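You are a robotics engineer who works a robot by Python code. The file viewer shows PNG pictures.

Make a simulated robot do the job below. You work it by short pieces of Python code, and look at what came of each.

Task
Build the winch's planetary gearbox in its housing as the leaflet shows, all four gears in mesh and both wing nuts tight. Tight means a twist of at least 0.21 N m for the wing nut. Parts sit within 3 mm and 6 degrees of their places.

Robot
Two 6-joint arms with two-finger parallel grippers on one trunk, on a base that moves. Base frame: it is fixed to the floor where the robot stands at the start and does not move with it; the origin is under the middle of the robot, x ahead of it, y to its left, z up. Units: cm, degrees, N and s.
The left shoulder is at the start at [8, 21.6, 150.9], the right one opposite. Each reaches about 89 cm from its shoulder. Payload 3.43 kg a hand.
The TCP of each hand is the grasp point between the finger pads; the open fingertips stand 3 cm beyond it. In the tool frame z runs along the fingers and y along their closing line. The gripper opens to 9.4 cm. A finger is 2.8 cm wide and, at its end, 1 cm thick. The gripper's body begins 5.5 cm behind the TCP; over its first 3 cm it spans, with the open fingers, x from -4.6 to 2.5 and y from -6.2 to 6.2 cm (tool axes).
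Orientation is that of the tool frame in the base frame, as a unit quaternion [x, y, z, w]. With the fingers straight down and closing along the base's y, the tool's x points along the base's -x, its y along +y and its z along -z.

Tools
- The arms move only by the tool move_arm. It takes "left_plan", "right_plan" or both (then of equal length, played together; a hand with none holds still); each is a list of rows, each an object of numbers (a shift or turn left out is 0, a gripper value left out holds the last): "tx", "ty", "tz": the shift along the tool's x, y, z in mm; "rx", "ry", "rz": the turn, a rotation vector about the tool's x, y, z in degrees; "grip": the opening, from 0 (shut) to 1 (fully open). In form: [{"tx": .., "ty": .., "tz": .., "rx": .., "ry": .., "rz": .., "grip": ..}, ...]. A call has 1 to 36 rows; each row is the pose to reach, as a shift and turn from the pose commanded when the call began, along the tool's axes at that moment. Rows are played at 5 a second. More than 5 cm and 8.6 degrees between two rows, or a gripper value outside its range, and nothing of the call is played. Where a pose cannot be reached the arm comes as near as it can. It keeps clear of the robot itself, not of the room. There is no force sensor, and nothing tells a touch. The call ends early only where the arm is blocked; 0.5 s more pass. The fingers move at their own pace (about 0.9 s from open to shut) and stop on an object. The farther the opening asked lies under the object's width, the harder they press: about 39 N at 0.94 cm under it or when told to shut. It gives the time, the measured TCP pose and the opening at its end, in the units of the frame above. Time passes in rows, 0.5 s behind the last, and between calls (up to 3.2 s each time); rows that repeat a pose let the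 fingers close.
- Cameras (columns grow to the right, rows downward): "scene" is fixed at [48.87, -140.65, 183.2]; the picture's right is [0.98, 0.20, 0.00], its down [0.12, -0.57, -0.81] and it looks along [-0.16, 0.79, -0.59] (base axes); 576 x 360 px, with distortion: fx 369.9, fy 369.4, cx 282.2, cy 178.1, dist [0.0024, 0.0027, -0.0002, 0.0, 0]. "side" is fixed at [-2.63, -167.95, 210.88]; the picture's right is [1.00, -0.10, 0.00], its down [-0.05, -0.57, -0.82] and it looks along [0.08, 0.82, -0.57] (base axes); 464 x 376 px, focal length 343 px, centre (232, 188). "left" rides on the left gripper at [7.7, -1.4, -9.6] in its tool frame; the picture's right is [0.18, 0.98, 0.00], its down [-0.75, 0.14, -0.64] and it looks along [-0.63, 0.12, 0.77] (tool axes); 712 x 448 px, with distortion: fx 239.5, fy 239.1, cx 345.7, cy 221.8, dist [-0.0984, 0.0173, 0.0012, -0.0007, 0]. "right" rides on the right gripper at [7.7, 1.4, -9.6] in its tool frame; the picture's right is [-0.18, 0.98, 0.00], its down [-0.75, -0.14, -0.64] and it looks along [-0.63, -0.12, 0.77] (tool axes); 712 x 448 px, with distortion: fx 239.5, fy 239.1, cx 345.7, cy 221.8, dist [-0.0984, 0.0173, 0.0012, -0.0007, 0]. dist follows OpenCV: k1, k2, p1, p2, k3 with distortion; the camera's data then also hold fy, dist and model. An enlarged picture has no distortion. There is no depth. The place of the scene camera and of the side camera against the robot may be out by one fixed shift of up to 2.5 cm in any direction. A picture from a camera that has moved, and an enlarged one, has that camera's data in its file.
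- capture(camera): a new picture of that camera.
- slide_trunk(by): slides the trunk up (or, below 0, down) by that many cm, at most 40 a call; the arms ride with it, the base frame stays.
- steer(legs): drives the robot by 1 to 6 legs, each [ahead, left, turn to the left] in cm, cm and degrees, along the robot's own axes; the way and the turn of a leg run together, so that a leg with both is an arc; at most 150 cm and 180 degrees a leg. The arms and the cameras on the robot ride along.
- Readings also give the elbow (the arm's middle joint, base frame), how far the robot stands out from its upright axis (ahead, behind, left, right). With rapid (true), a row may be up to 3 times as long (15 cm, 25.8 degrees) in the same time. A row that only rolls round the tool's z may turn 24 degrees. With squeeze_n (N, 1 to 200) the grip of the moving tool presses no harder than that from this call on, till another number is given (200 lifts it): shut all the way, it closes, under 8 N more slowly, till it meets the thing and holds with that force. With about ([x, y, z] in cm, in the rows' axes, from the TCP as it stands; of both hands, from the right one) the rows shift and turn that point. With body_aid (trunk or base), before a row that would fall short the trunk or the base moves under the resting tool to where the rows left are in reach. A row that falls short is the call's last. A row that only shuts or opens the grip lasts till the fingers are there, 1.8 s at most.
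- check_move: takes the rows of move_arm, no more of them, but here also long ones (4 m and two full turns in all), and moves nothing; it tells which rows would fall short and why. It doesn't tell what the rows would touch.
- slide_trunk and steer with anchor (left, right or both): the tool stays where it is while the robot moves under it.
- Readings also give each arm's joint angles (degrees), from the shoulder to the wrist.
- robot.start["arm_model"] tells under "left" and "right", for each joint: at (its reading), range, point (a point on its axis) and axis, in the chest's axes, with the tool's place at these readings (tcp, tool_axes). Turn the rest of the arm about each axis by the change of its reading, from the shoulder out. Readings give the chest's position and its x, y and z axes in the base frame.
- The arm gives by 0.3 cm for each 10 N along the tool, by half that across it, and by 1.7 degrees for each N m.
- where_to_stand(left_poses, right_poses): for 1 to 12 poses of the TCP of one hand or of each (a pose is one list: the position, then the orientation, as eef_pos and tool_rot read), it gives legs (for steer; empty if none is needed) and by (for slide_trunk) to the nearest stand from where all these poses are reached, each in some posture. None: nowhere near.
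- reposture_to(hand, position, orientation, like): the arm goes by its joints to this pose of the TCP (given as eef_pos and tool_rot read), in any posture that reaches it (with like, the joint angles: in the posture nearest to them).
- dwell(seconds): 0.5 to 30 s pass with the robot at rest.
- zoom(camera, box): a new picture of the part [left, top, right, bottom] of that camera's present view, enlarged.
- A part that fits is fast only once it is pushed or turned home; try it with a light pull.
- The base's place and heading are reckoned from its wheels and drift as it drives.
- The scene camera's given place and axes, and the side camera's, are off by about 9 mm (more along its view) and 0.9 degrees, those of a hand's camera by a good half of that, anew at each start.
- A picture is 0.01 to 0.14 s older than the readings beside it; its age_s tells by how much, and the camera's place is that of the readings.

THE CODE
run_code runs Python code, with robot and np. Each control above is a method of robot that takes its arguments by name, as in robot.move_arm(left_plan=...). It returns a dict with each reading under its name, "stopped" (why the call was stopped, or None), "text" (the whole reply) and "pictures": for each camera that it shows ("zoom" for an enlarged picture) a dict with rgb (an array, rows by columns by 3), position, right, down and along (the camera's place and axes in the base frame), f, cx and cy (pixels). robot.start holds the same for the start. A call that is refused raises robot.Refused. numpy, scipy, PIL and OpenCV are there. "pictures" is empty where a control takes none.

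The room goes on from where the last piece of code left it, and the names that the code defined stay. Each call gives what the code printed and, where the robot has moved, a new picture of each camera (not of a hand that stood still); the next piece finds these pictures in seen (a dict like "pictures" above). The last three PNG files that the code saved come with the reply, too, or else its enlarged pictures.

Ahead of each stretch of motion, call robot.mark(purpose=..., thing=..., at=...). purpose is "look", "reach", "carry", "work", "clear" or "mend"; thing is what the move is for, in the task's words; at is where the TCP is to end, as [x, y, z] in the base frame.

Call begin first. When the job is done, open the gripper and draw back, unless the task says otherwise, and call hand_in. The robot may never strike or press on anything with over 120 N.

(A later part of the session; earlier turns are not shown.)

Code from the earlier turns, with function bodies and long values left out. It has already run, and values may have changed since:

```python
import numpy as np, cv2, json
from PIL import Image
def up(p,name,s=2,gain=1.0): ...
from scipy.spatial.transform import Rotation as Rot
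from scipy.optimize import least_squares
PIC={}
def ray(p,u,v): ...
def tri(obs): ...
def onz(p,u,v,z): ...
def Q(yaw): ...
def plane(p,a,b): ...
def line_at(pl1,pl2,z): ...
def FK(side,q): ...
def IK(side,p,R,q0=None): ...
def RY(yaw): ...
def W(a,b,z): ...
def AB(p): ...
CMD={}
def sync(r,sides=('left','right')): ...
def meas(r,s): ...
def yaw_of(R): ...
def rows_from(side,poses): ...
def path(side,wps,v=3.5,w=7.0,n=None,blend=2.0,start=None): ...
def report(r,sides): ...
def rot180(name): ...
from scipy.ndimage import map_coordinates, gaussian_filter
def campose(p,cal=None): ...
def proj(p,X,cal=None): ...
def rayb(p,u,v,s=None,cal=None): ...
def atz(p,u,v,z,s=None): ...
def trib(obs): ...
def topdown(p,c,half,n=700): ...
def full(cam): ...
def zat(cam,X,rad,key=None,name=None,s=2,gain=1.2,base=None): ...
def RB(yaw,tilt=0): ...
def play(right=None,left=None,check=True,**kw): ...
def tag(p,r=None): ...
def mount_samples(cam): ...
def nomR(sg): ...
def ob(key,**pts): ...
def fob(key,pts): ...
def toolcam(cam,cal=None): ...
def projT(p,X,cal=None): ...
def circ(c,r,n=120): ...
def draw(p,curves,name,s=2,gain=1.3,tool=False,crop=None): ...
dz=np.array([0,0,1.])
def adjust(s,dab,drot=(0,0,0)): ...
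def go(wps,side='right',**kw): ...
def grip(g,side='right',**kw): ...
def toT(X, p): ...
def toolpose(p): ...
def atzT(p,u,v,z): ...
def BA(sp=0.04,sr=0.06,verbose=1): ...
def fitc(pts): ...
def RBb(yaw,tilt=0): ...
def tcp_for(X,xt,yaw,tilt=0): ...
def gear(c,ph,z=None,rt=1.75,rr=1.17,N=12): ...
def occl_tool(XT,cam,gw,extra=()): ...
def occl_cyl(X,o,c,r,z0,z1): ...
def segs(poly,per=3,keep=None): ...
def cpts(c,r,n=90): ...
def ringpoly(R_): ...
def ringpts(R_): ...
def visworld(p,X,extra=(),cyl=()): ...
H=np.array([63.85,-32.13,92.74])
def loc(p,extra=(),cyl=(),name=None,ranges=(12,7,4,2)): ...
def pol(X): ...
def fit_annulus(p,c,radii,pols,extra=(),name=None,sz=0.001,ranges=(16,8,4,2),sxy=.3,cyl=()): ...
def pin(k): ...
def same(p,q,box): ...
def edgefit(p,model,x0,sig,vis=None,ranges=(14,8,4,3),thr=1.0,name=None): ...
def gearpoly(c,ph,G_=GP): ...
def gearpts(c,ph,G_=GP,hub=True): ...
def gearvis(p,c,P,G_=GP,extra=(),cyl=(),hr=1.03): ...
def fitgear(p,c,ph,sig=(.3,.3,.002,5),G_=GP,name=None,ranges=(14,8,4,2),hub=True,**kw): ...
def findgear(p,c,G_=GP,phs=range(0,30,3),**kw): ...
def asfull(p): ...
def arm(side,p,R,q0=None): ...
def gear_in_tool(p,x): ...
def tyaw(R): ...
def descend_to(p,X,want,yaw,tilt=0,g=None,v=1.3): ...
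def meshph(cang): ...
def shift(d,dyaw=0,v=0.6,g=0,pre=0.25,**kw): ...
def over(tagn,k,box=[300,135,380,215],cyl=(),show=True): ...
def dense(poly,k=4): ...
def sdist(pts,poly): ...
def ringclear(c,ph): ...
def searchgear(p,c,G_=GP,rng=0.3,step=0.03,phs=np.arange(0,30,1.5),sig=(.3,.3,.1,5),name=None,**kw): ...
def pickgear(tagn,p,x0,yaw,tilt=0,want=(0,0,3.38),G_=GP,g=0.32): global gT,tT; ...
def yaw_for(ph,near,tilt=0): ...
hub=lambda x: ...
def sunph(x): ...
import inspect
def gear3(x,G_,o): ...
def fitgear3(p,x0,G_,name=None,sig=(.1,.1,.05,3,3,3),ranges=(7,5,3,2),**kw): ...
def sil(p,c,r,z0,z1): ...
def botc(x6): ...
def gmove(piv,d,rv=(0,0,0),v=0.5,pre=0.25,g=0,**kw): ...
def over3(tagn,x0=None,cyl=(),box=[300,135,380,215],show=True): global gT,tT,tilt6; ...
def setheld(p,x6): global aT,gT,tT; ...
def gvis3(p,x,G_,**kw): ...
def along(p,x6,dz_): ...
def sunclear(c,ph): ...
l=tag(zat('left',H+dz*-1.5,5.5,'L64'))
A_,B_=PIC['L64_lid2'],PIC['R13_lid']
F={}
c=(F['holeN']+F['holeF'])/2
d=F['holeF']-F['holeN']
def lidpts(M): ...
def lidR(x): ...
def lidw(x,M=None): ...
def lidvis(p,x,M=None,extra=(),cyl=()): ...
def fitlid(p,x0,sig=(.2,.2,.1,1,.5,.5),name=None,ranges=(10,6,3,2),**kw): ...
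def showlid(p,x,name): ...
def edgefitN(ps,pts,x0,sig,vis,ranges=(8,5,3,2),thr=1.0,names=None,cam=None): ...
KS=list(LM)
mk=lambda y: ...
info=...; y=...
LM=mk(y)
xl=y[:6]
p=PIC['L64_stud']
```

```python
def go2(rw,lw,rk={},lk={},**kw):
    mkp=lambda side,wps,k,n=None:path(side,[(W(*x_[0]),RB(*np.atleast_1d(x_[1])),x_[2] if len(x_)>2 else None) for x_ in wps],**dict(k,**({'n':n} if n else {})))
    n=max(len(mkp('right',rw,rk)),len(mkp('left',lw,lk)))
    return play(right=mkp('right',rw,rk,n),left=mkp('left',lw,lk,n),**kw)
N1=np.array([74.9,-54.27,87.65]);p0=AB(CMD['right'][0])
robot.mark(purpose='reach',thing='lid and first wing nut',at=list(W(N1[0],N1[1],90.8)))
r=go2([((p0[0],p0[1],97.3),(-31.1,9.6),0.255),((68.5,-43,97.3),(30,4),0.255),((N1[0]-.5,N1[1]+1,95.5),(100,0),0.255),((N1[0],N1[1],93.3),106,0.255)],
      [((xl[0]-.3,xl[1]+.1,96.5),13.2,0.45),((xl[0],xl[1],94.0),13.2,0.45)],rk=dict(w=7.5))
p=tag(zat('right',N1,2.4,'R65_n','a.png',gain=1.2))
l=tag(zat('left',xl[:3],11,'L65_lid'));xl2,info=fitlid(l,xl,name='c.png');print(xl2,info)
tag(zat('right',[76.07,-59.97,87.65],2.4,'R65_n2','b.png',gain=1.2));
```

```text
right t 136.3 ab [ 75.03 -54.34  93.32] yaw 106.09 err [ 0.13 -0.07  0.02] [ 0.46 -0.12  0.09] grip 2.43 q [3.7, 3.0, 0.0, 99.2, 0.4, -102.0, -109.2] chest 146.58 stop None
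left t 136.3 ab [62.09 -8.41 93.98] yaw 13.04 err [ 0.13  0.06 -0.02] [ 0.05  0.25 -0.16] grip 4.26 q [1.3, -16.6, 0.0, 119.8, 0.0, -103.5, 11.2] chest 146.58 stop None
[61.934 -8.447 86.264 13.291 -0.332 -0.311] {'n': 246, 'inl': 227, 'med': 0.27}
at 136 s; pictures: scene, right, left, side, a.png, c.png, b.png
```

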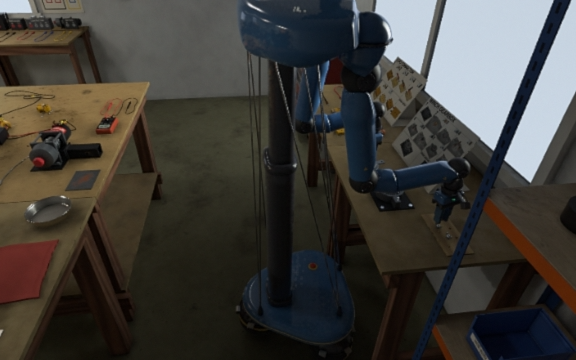

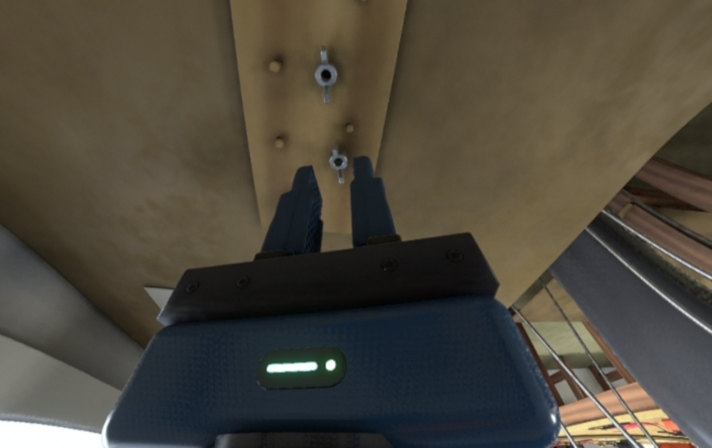

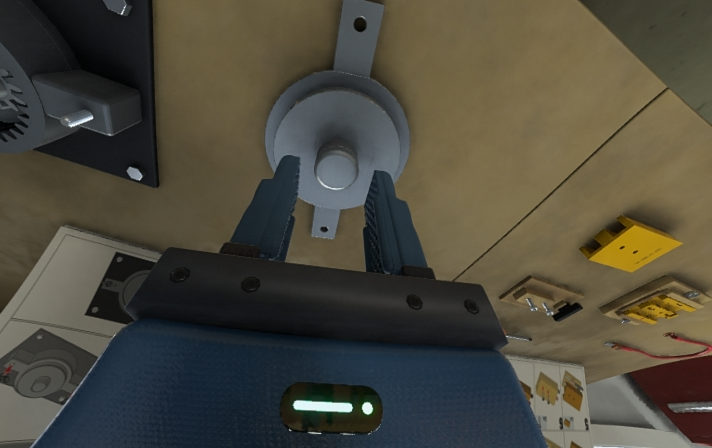

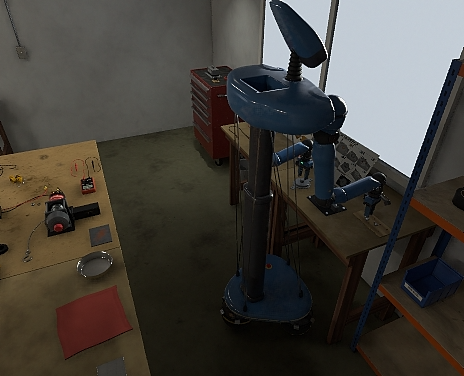

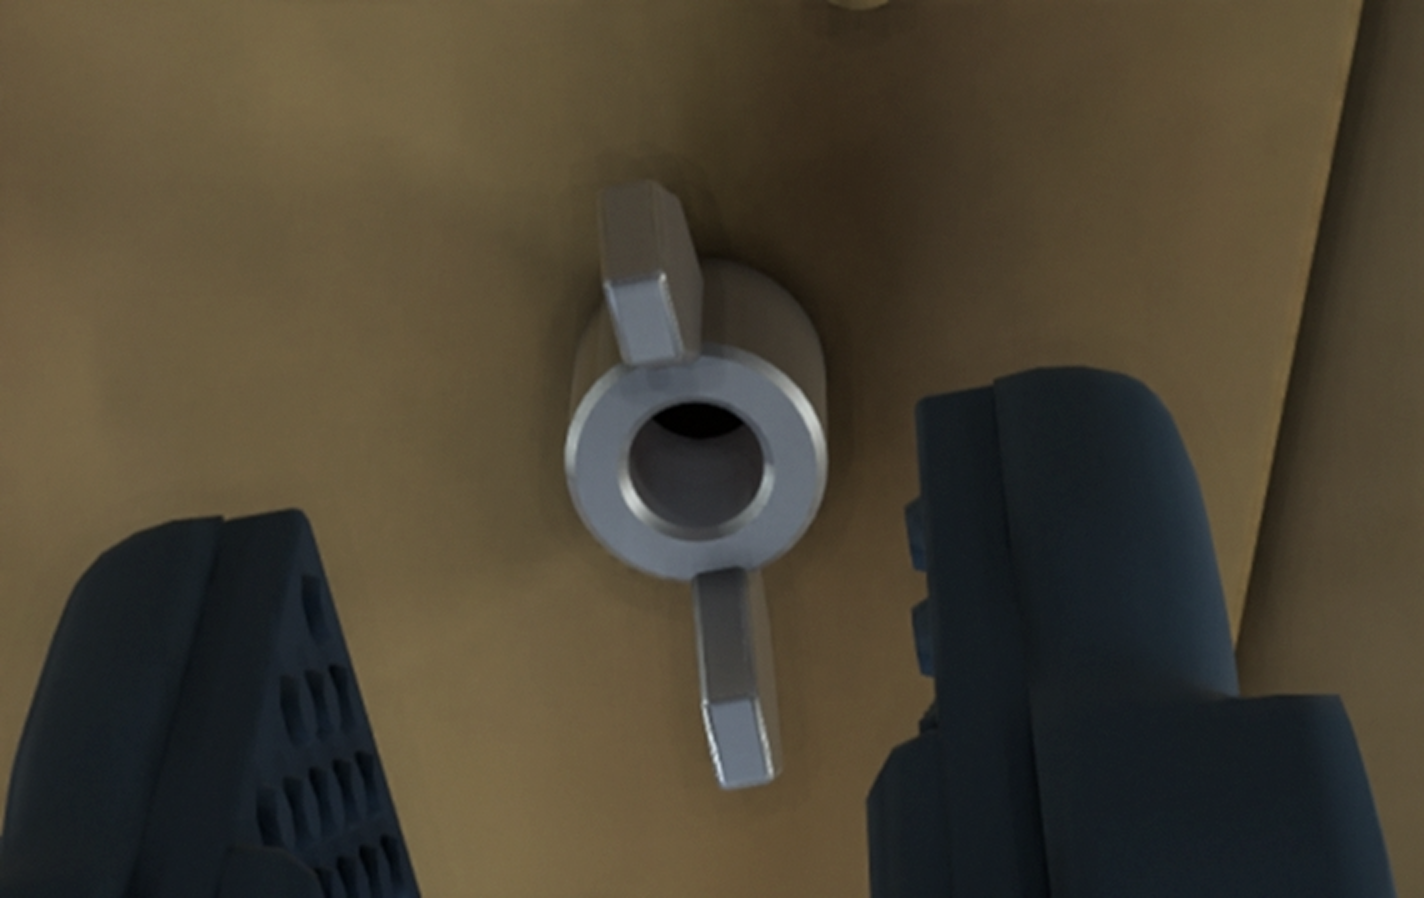

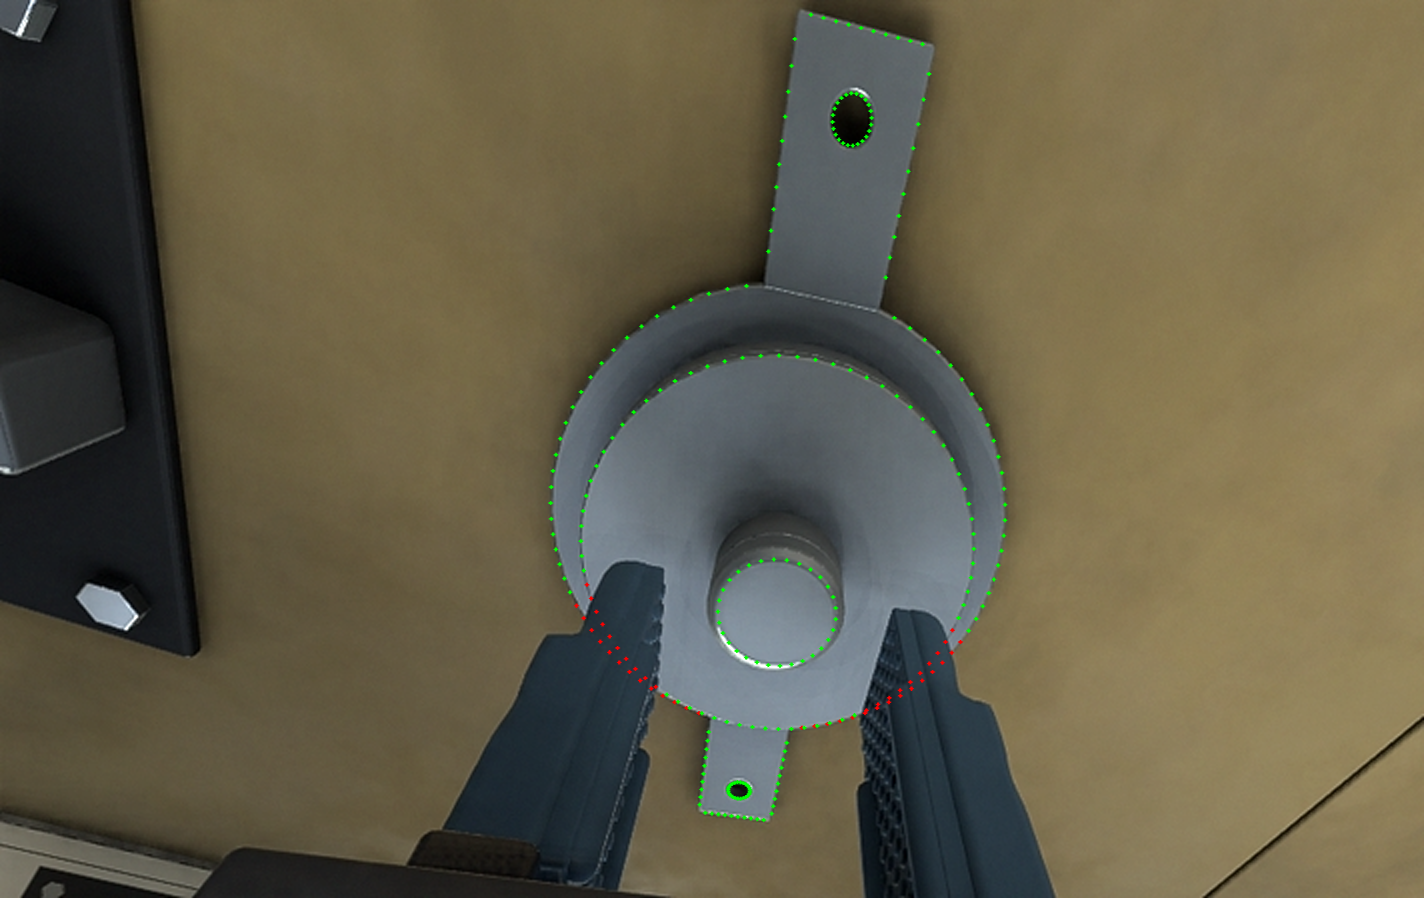

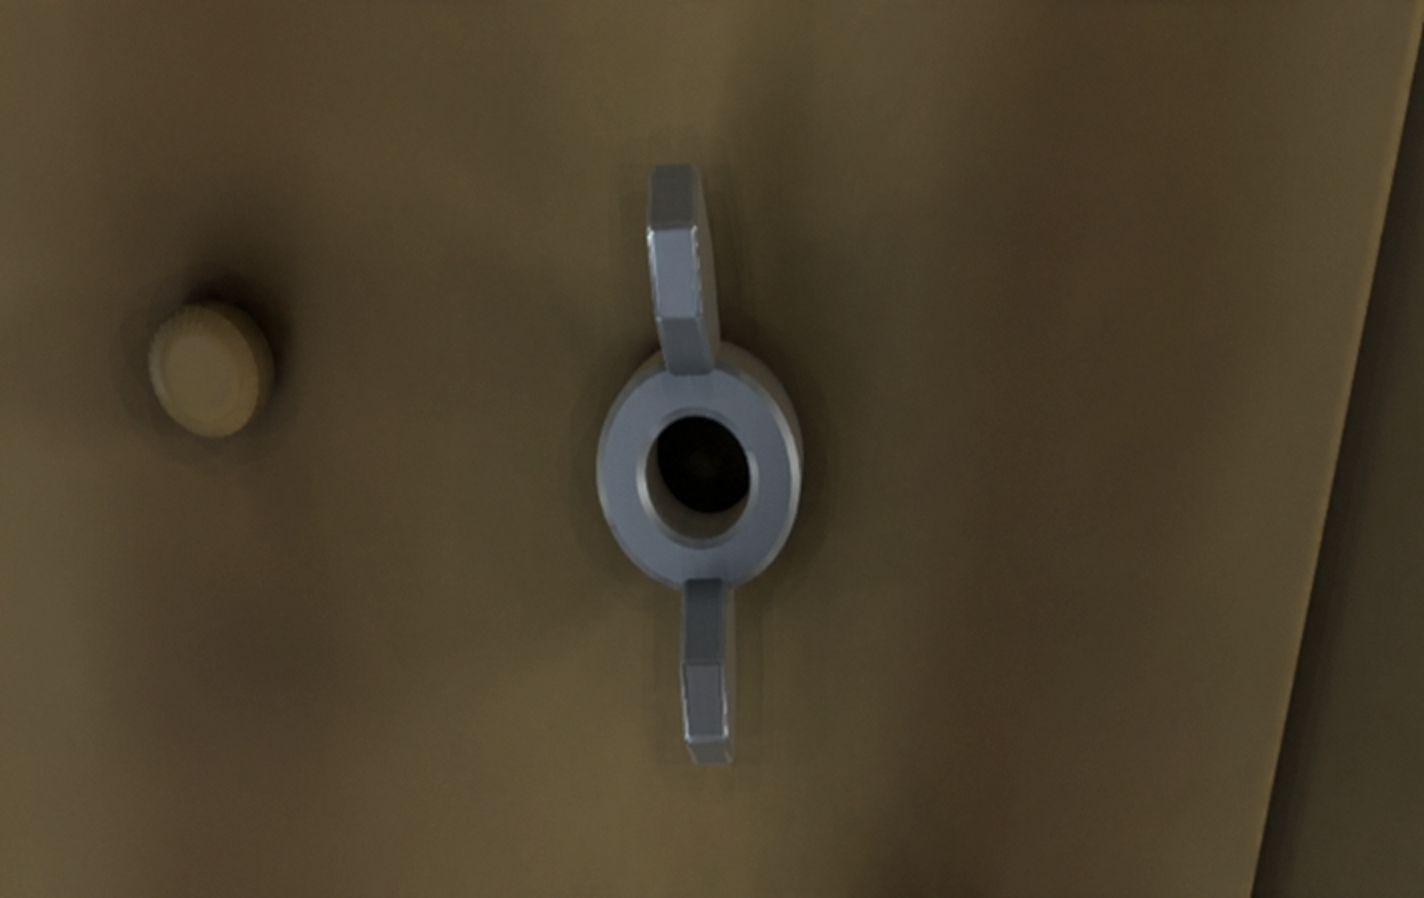

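```python
p=PIC['R65_n'];p2=PIC['R65_n2']
def inplane(p,u,v,c,ang):
    o,d=rayb(p,u,v);e=np.array([np.cos(np.radians(ang)),np.sin(np.radians(ang)),0]);n=np.array([-e[1],e[0],0]);X=o+d*((c-o)@n)/(d@n);return np.array([(X-c)@e,X[2]-c[2]])
c1=atz(p,696,462,87.65);c2=atz(p2,696,477,87.65);print(c1,c2)
for z in (88.3,88.4,88.5,88.6):
    a_,b_,c_,d_=[atz(p,*uv,z) for uv in ((637,280),(651,361),(730,701),(746,783))];print('n1',z,((a_+d_)/2-c1)[:2],((b_+c_)/2-c1)[:2],np.linalg.norm(a_-d_)/2,np.linalg.norm(b_-c_)/2,np.degrees(np.arctan2(*(d_-a_)[[1,0]])))
    a_,b_,c_,d_=[atz(p2,*uv,z) for uv in ((673,229),(679,318),(704,663),(707,739))];print('n2',z,((a_+d_)/2-c2)[:2],((b_+c_)/2-c2)[:2],np.linalg.norm(a_-d_)/2,np.linalg.norm(b_-c_)/2,np.degrees(np.arctan2(*(d_-a_)[[1,0]])))
for z in (87.7,87.9,88.1):
    a_,d_=[atz(p2,*uv,z) for uv in ((674,165),(711,761))];print('tip',z,((a_+d_)/2-c2)[:2],np.linalg.norm(a_-d_)/2)
print('hub r',np.linalg.norm(atz(p,565,462,87.6)-atz(p,828,462,87.6))/2,'bore',np.linalg.norm(atz(p,628,462,87.6)-atz(p,764,462,87.6))/2,'wing t',np.linalg.norm(atz(p,701,703,88.4)-atz(p,762,698,88.4)))
for k,q in PIC.items():
    if q.get('cam')=='right' and k[:3]!='R65':
        try:
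            uv=proj(q,N1);o,Rc=campose(q)
            if 20<uv[0]<690 and 20<uv[1]<430 and (N1-o)@Rc[:,2]>0: print(k,uv.round(),o.round(1),round(q['f']/np.linalg.norm(o-N1)))
        except Exception as e: pass
up(PIC['R17_pn'],'a.png',2,1.3)
```

```text
[ 75.007 -54.401  87.65 ] [ 76.226 -60.088  87.65 ]
n1 88.3 [-0.016  0.111] [-0.002  0.073] 1.3523762957485042 0.9150102735802156 105.66028297807672
n2 88.3 [-0.015  0.036] [-0.021  0.023] 1.3468558043881904 0.9122017278419102 96.77684375267269
n1 88.4 [-0.015  0.059] [-0.001  0.022] 1.3437467601873452 0.9091715778566136 105.66028297807642
n2 88.4 [-0.022  0.021] [-0.027  0.008] 1.3382614951739105 0.9063809534952224 96.77684375267289
n1 88.5 [-0.014  0.008] [ 0.001 -0.029] 1.33511722462619 0.9033328821330096 105.66028297807671
n2 88.5 [-0.028  0.007] [-0.033 -0.007] 1.3296671859596365 0.9005601791485347 96.77684375267275
n1 88.6 [-0.012 -0.044] [ 0.002 -0.08 ] 1.326487689065033 0.8974941864094129 105.66028297807671
n2 88.6 [-0.034 -0.008] [-0.039 -0.021] 1.3210728767453592 0.8947394048018469 96.77684375267262
tip 87.7 [0.008 0.04 ] 1.6192152699186972
tip 87.9 [-0.004  0.012] 1.5993127796820878
tip 88.1 [-0.017 -0.017] 1.5794102894454782
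hub r 0.6546473061094756 bore 0.3385249992008983 wing t 0.304688780350483
R1_w [261. 206.] [ 70.3 -65.1 111.1] 30
R1_b [651.  76.] [ 70.3 -65.1 111.1] 40
R2_w [195. 168.] [ 71.2 -48.  110.9] 41
R2_b [558.  87.] [ 71.2 -48.  110.9] 44
R3_w [188. 177.] [ 71.3 -48.  106.6] 43
R3_b [562.  94.] [ 71.3 -48.  106.6] 47
R4_b [421. 118.] [ 71.4 -47.8 101. ] 55
R5_b [466. 131.] [ 60.9 -38.7 108.7] 43
R17_o [342.  43.] [ 72.8 -56.8 104.7] 51
R22_b [152.  95.] [ 77.3 -48.9 104.6] 65
R23_b [51. 44.] [ 77.2 -49.  101.3] 83
R27_b [245.  89.] [ 71.5 -50.4 104.5] 71
R28_b [199.  82.] [ 71.5 -50.3 101.4] 83
at 136 s; pictures: a.png
```

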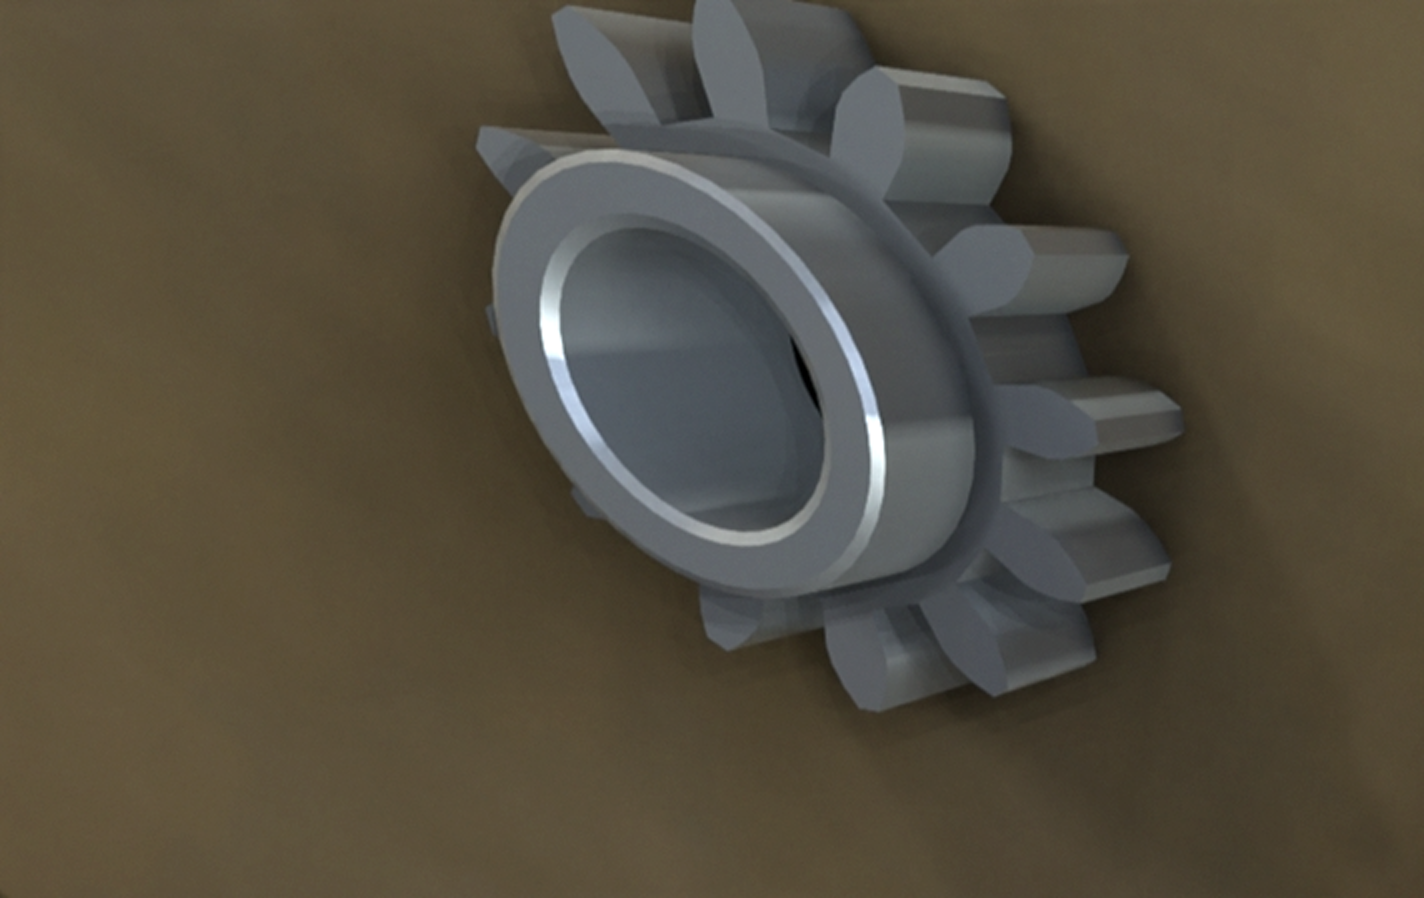

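```python
NM=dict(ro=0.61,ri=0.37,rb=0.65,h=1.1,t=0.15,r1=0.9,r2=1.34,zw=0.82,r3=1.6,z3=0.3)
def nutpts(M):
    P=[];T=[];Gp=[]
    def add(pt,g): P.append(pt[0]);T.append(pt[1]);Gp.extend([g]*len(pt[0]))
    ang=np.arange(36)*2*np.pi/36;k=np.abs(np.sin(ang))>.4
    a,t=cpts([0,0,0],M['ro'],36);add((a[k],t[k]),0);add(cpts([0,0,0],M['ri'],24),0);add(cpts([0,0,-M['h']],M['rb'],36),1)
    for s in (1,-1):
        pl=np.array([[s*M['r1'],M['t'],M['zw']],[s*M['r2'],M['t'],M['zw']],[s*M['r2'],-M['t'],M['zw']],[s*M['r1'],-M['t'],M['zw']],[s*M['r1'],M['t'],M['zw']]]);add(segs(pl,4),2)
        pl=np.array([[s*M['r2'],M['t'],M['zw']],[s*M['r3'],M['t'],M['z3']],[s*M['r3'],-M['t'],M['z3']],[s*M['r2'],-M['t'],M['zw']]]);add(segs(pl,4),3 if s>0 else 4)
    return np.vstack(P),np.vstack(T),np.array(Gp)
def nutw(x,M=None):
    P,T,Gp=nutpts(M or NM);R=lidR(x);return P@R.T+x[:3],T@R.T,Gp
def nutvis(p,x,M=None,extra=(),cyl=(),tool=True):
    M=M or NM;L,T,Gp=nutpts(M);R=lidR(x);P=L@R.T+x[:3];o,_=campose(p);v=visworld(p,P,extra,cyl) if tool else np.ones(len(P),bool);oL=R.T@(o-x[:3]);d=oL-L;d/=np.linalg.norm(d,axis=1)[:,None]
    for s in np.arange(.08,3,.04):
        Q_=L+d*s;r=np.abs(Q_[:,0]);z=Q_[:,2]
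        inh=(np.hypot(Q_[:,0],Q_[:,1])<M['rb']-.01)&(z<-.01)&(z>-M['h'])
        inw=(np.abs(Q_[:,1])<M['t']+.03*(Gp<2)-.01)&(z<M['zw']-.01)&(r>0.56+np.maximum(z,0)*.4)&(r<M['r3']-.01-(z-M['z3'])*.5)&(z>M['z3']-(M['r3']-r)*1.0)
        v&=~(inh|inw)
    return v
def fitnut(p,x0,sig=(.1,.1,.03,3,.05,.05),name=None,ranges=(12,7,4,2),**kw):
    return edgefitN([p],lambda x:nutw(x),x0,sig,lambda q,x:nutvis(q,x,**kw),ranges=ranges,names=[name])
KN=list(NM);mkn=lambda y:dict(zip(KN,y[6:]))
y,info=edgefitN([p],lambda y:nutw(y[:6],mkn(y)),np.r_[c1,105.7,0,0,[NM[k] for k in KN]],[.1,.1,.01,2,.01,.01]+[.03,.03,.01,.15,.02,.03,.03,.05,.02,.05],lambda p,y:nutvis(p,y[:6],mkn(y)),ranges=(8,5,3,2),names=['a.png'])
print(y[:6],{k:round(v,3) for k,v in mkn(y).items()},info);NM=mkn(y);xn1=y[:6]
xn2,info=fitnut(p2,np.r_[c2,96.8,0,0],name='b.png');print(xn2,info)
print('in tool',toT(xn1[:3],p),'lid in tool',toT(xl2[:3],l),toolpose(l)[0]-AB(CMD['left'][0]))
```

```text
[ 75.006 -54.384  87.65  106.002  -0.     -0.   ] {'ro': np.float64(0.653), 'ri': np.float64(0.333), 'rb': np.float64(0.65), 'h': np.float64(0.988), 't': np.float64(0.148), 'r1': np.float64(0.912), 'r2': np.float64(1.298), 'zw': np.float64(0.769), 'r3': np.float64(1.593), 'z3': np.float64(0.33)} [(104, 103, 0.24)]
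[ 76.212 -60.084  87.666  96.638  -0.006  -0.011] [(112, 98, 0.26)]
in tool [-0.02   0.04   5.732] lid in tool [0.119 0.049 7.649] [ 0.133  0.003 -0.088]
at 136 s; pictures: a.png, b.png
```

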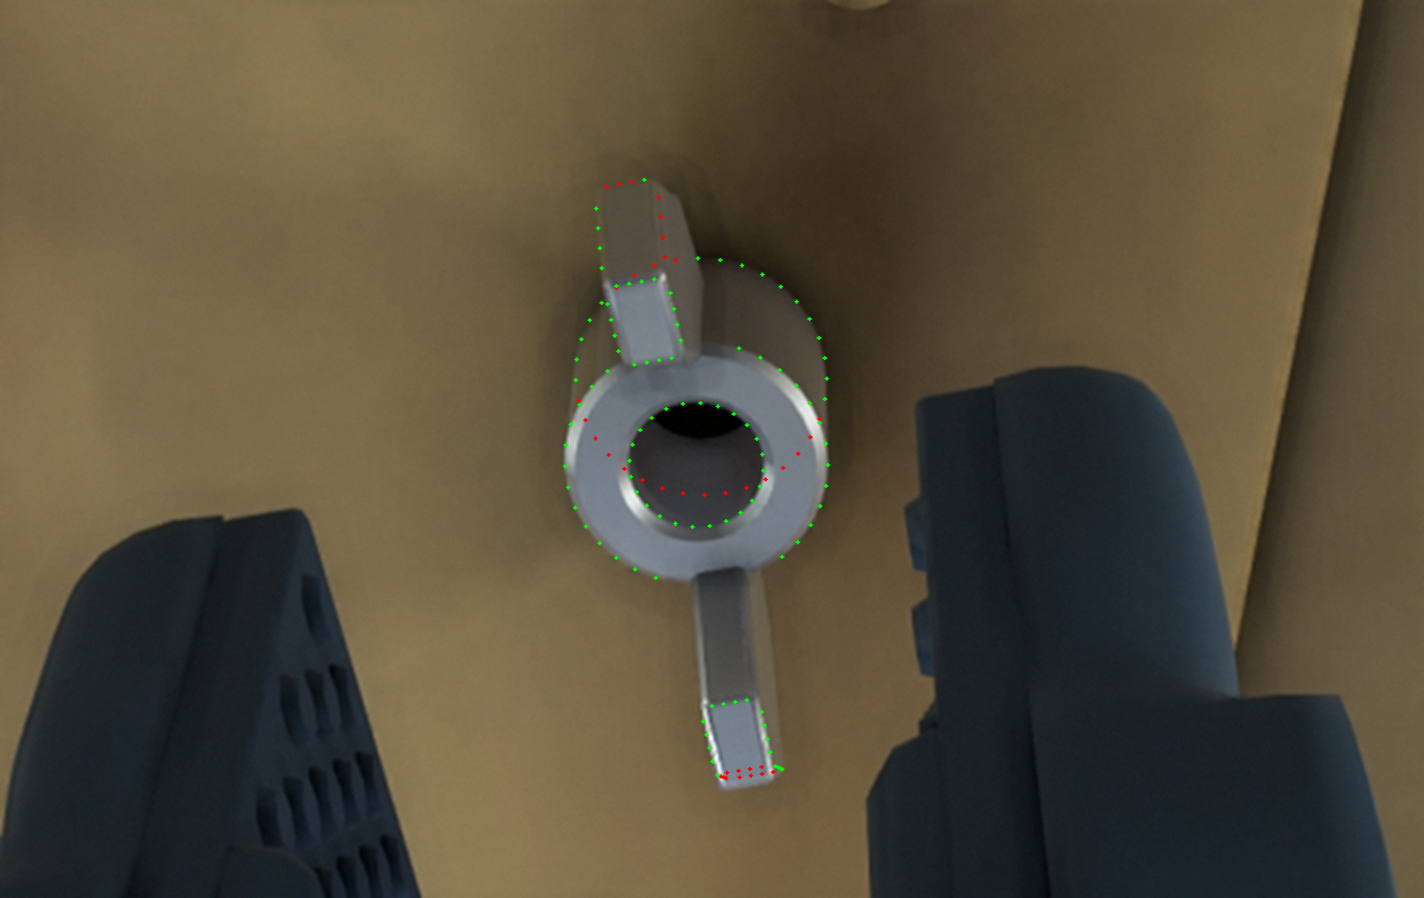

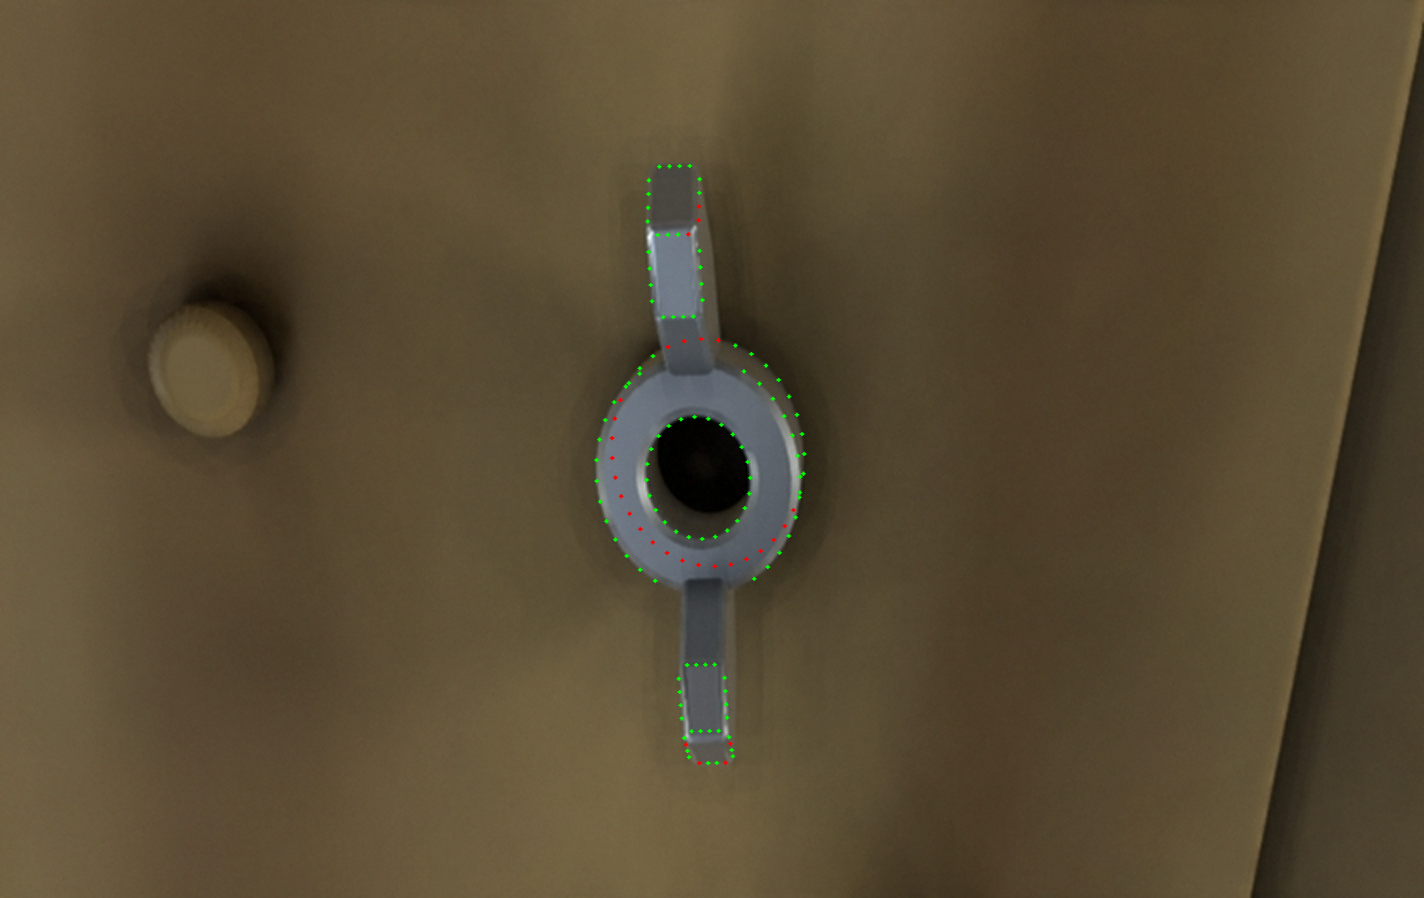

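```python
NM.update(r2=1.34,zw=0.8,h=1.0,t=.15)
o65,_=campose(p)
for k in ('R4_b','R27_b','R28_b','R22_b','R17_o','R3_b','R2_w','R5_b'):
    q=PIC[k];best=[]
    G=np.log(gaussian_filter(q['rgb'].astype(np.float32).mean(2),1.0)+12)*60;gy,gx=np.gradient(G)
    P,T,_=nutw(xn1);v=nutvis(q,xn1,tool=False);P=P[v];T=T[v];t=proj(q,P+.005*T)-proj(q,P);t/=np.linalg.norm(t,axis=1)[:,None]
    offs=np.array([(a_,b_,0) for a_ in np.arange(-.4,.41,.02) for b_ in np.arange(-.4,.41,.02)]);uv=proj(q,P[None]+offs[:,None])
    sc=np.minimum(np.abs(map_coordinates(gx,[uv[...,1],uv[...,0]],order=1)*t[:,1]-map_coordinates(gy,[uv[...,1],uv[...,0]],order=1)*t[:,0]),5).mean(1);c=xn1[:3]+offs[sc.argmax()]
    uv=proj(q,c)*q['s']+.5*(q['s']-1);u2=proj(p,xn1[:3])*2+.5
    print(k,round(sc.max(),2),c,trib([(q,*uv),(p,*u2)]))
```

```text
R4_b 4.22 [ 74.906 -54.204  87.65 ] (array([ 74.981, -54.294,  87.45 ]), array([0.023, 0.023]))
R27_b 3.81 [ 74.886 -54.284  87.65 ] (array([ 74.962, -54.313,  87.475]), array([0.043, 0.043]))
R28_b 3.56 [ 74.906 -54.284  87.65 ] (array([ 74.975, -54.32 ,  87.495]), array([0.031, 0.031]))
R22_b 3.82 [ 74.926 -54.224  87.65 ] (array([ 74.952, -54.286,  87.471]), array([0.052, 0.052]))
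R17_o 3.09 [ 74.906 -54.304  87.65 ] (array([ 74.973, -54.248,  87.342]), array([0.031, 0.031]))
R3_b 4.18 [ 74.906 -54.224  87.65 ] (array([ 74.975, -54.288,  87.436]), array([0.029, 0.029]))
R2_w 4.14 [ 74.906 -54.224  87.65 ] (array([ 74.973, -54.28 ,  87.419]), array([0.031, 0.031]))
R5_b 4.18 [ 74.886 -54.224  87.65 ] (array([ 74.992, -54.323,  87.51 ]), array([0.014, 0.014]))
at 136 s; pictures: none, as the robot has not moved
```

```python
def tshift(side,dT):
    p0,R0=CMD[side];return AB(p0+R0@np.array(dT,float))
TR=tshift('right',[-0.02,0.04,5.732-3.18]);TL=tshift('left',[0.10,0.03,7.649-4.7]);print(TR,TL)
r=go2([(TR,106,0.22)],[(TL,13.3,0.42)],rk=dict(v=1.2),lk=dict(v=1.2))
BN=[312,140,368,200]
p=tag(dict(robot.zoom(camera='right',box=BN)['pictures']['zoom'],cam='right',s=2));PIC['R66_n']=p
P,R=toolpose(p);xn,info=fitnut(p,np.r_[P+R@np.array([0,0,3.18]),106,0,0],sig=(.1,.1,.15,2,.05,.05),name='a.png',ranges=(20,12,7,4,2));print(xn,info,toT(xn[:3],p),tyaw(p) if False else yaw_of(p['tool'][1]))
l=tag(zat('left',xl[:3],11,'L66_lid'));xl3,info=fitlid(l,xl2,name='c.png');print(xl3,info,toT(xl3[:3],l))
```

```text
[ 74.856 -54.262  90.748] [61.854 -8.465 91.051]
right t 137.6 ab [ 74.93 -54.38  90.66] yaw 106.09 err [ 0.08 -0.12 -0.09] [ 0.51 -0.01  0.09] grip 2.02 q [3.7, 2.6, 0.0, 95.1, 0.4, -97.5, -109.2] chest 146.58 stop None
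left t 137.6 ab [61.89 -8.59 91.18] yaw 13.04 err [ 0.03 -0.13  0.13] [-0.09  0.33 -0.26] grip 3.97 q [1.3, -17.0, 0.0, 114.8, 0.0, -98.1, 11.2] chest 146.58 stop None
[ 74.833 -54.311  87.602 105.847   0.011   0.003] [(85, 72, 0.29)] [ 0.007 -0.12   3.175] 123.79327134975274
[61.944 -8.441 86.171 13.266 -0.37  -0.217] {'n': 184, 'inl': 167, 'med': 0.25} [0.057 0.024 4.745]
at 138 s; pictures: scene, right, left, side, a.png, c.png
```

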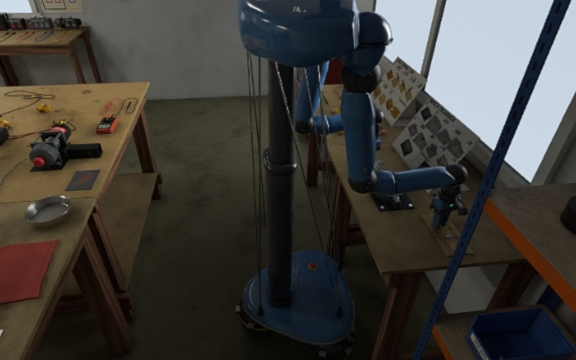

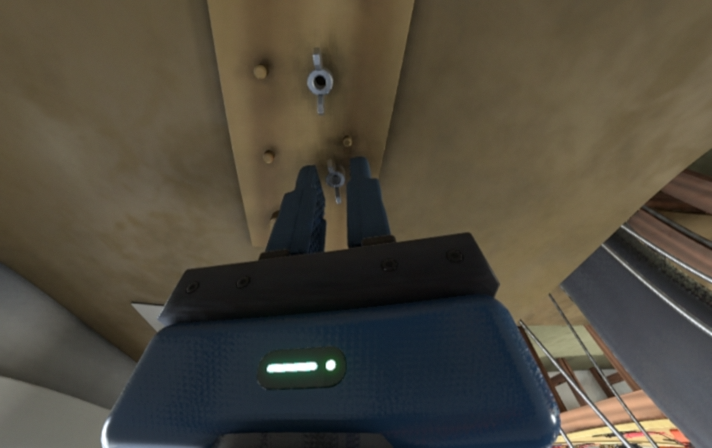

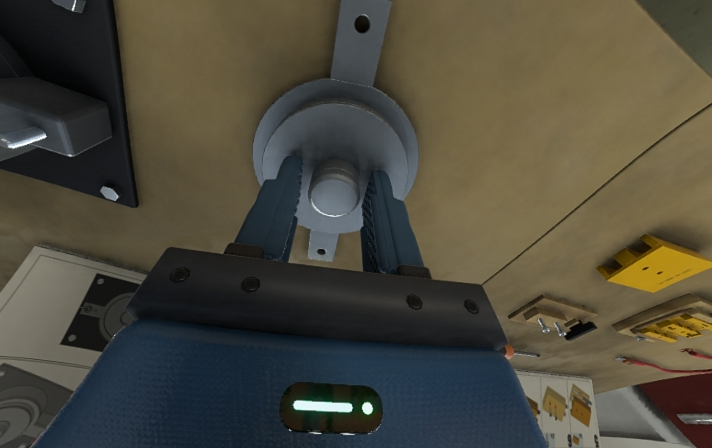

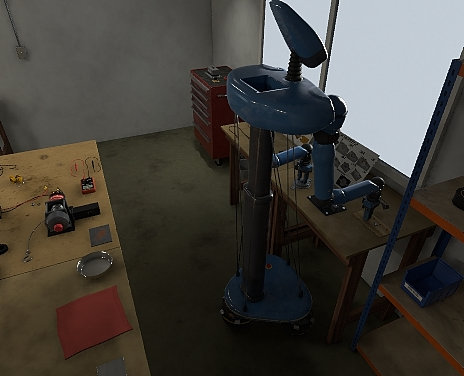

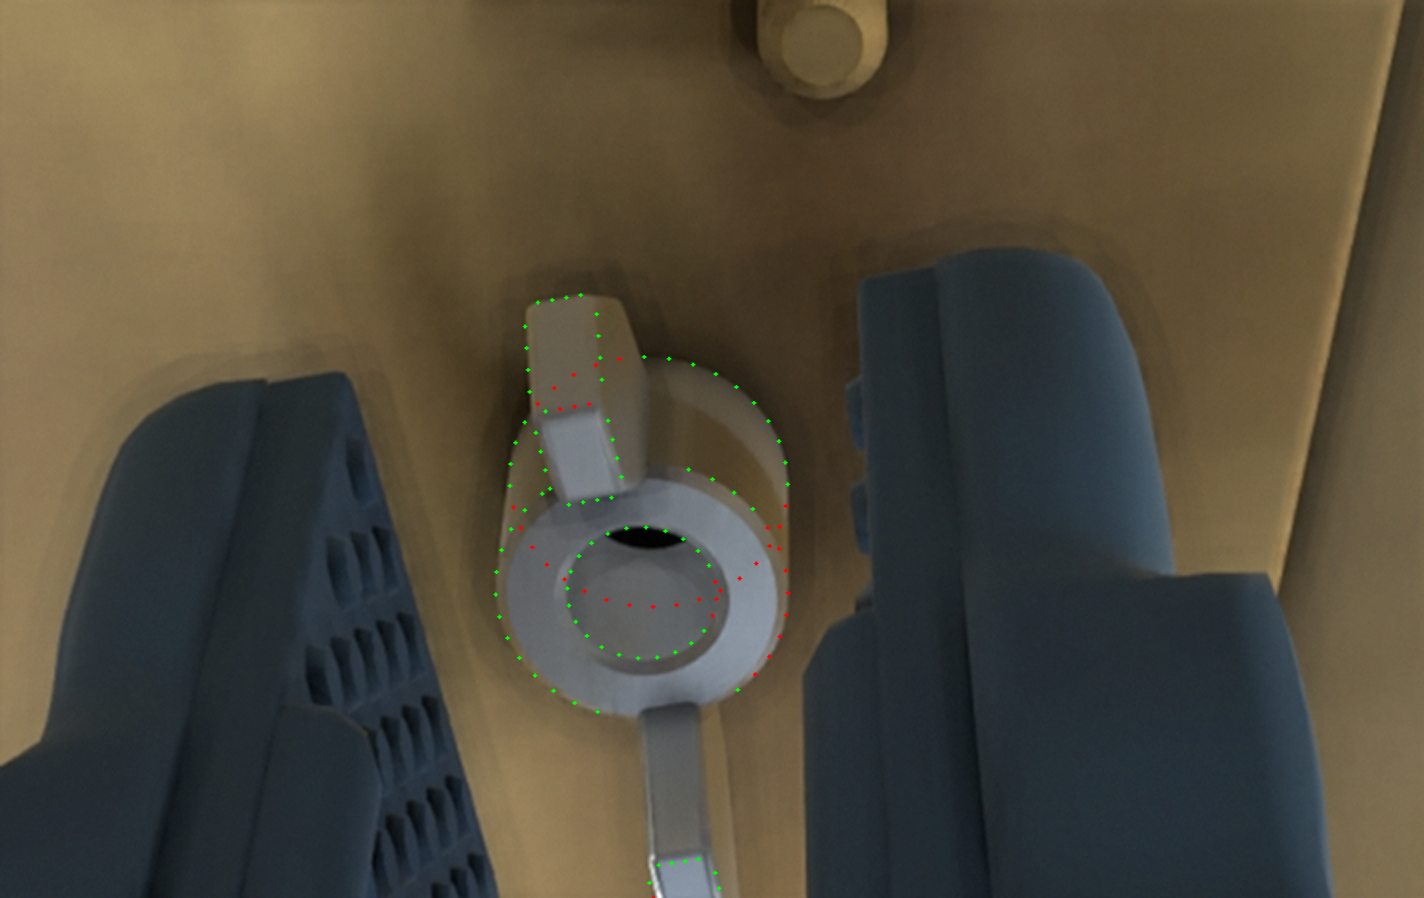

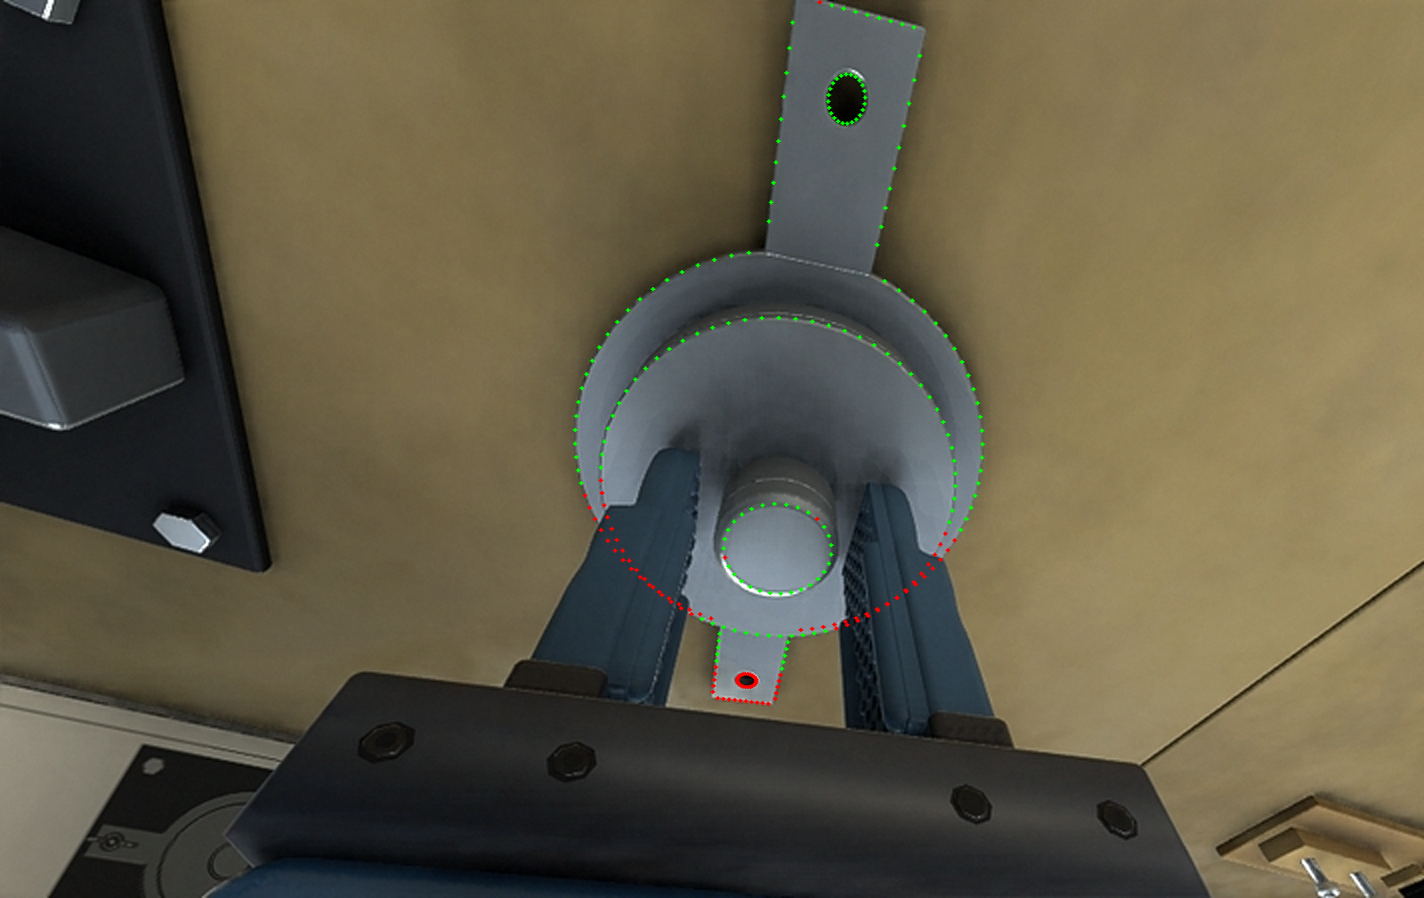

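```python
print(atzT(p,345,373,3.0),atzT(p,860,281,3.0))
pr_=CMD['right'][0]+CMD['right'][1]@np.array([0,-0.07,0]);Rr_=CMD['right'][1].copy();pl_,Rl_=[a_.copy() for a_ in CMD['left']]
r=play(right=[(pr_,Rr_,0.0)]*4,left=[(pl_,Rl_,0.0)]*4,check=False,squeeze_n=200)
p=tag(dict(robot.zoom(camera='right',box=BN)['pictures']['zoom'],cam='right',s=2));PIC['R67_n']=p
P,R=toolpose(p);xh=np.r_[P+R@np.array([0.0,-0.02,3.175]),106,0,0];Pn,Tn,_=nutw(xh);v=nutvis(p,xh,tool=False)
draw(p,[np.array([a-.02*t,a+.02*t]) for a,t in zip(Pn[v],Tn[v])],'a.png',gain=1.6)
l=tag(zat('left',xl[:3],11,'L67_lid'));xl3,info=fitlid(l,xl3,name='c.png');print(xl3,info,toT(xl3[:3],l))
```

```text
[ 1.363 -1.1    3.   ] [1.37  1.102 3.   ]
right t 139.0 ab [ 74.87 -54.3   90.74] yaw 106.09 err [-0.05 -0.06 -0.01] [ 0.51 -0.01  0.09] grip 0.23 q [3.7, 2.8, 0.0, 94.9, 0.4, -97.5, -109.2] chest 146.58 stop None
left t 139.0 ab [61.9  -8.59 91.16] yaw 13.04 err [ 0.05 -0.12  0.11] [-0.09  0.33 -0.26] grip 2.96 q [1.2, -17.0, 0.0, 114.8, -0.1, -98.0, 11.3] chest 146.58 stop None
[61.993 -8.475 86.175 13.263 -0.281 -0.018] {'n': 181, 'inl': 170, 'med': 0.25} [ 0.03  -0.015  4.723]
at 139 s; pictures: scene, right, left, side, a.png, c.png
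```

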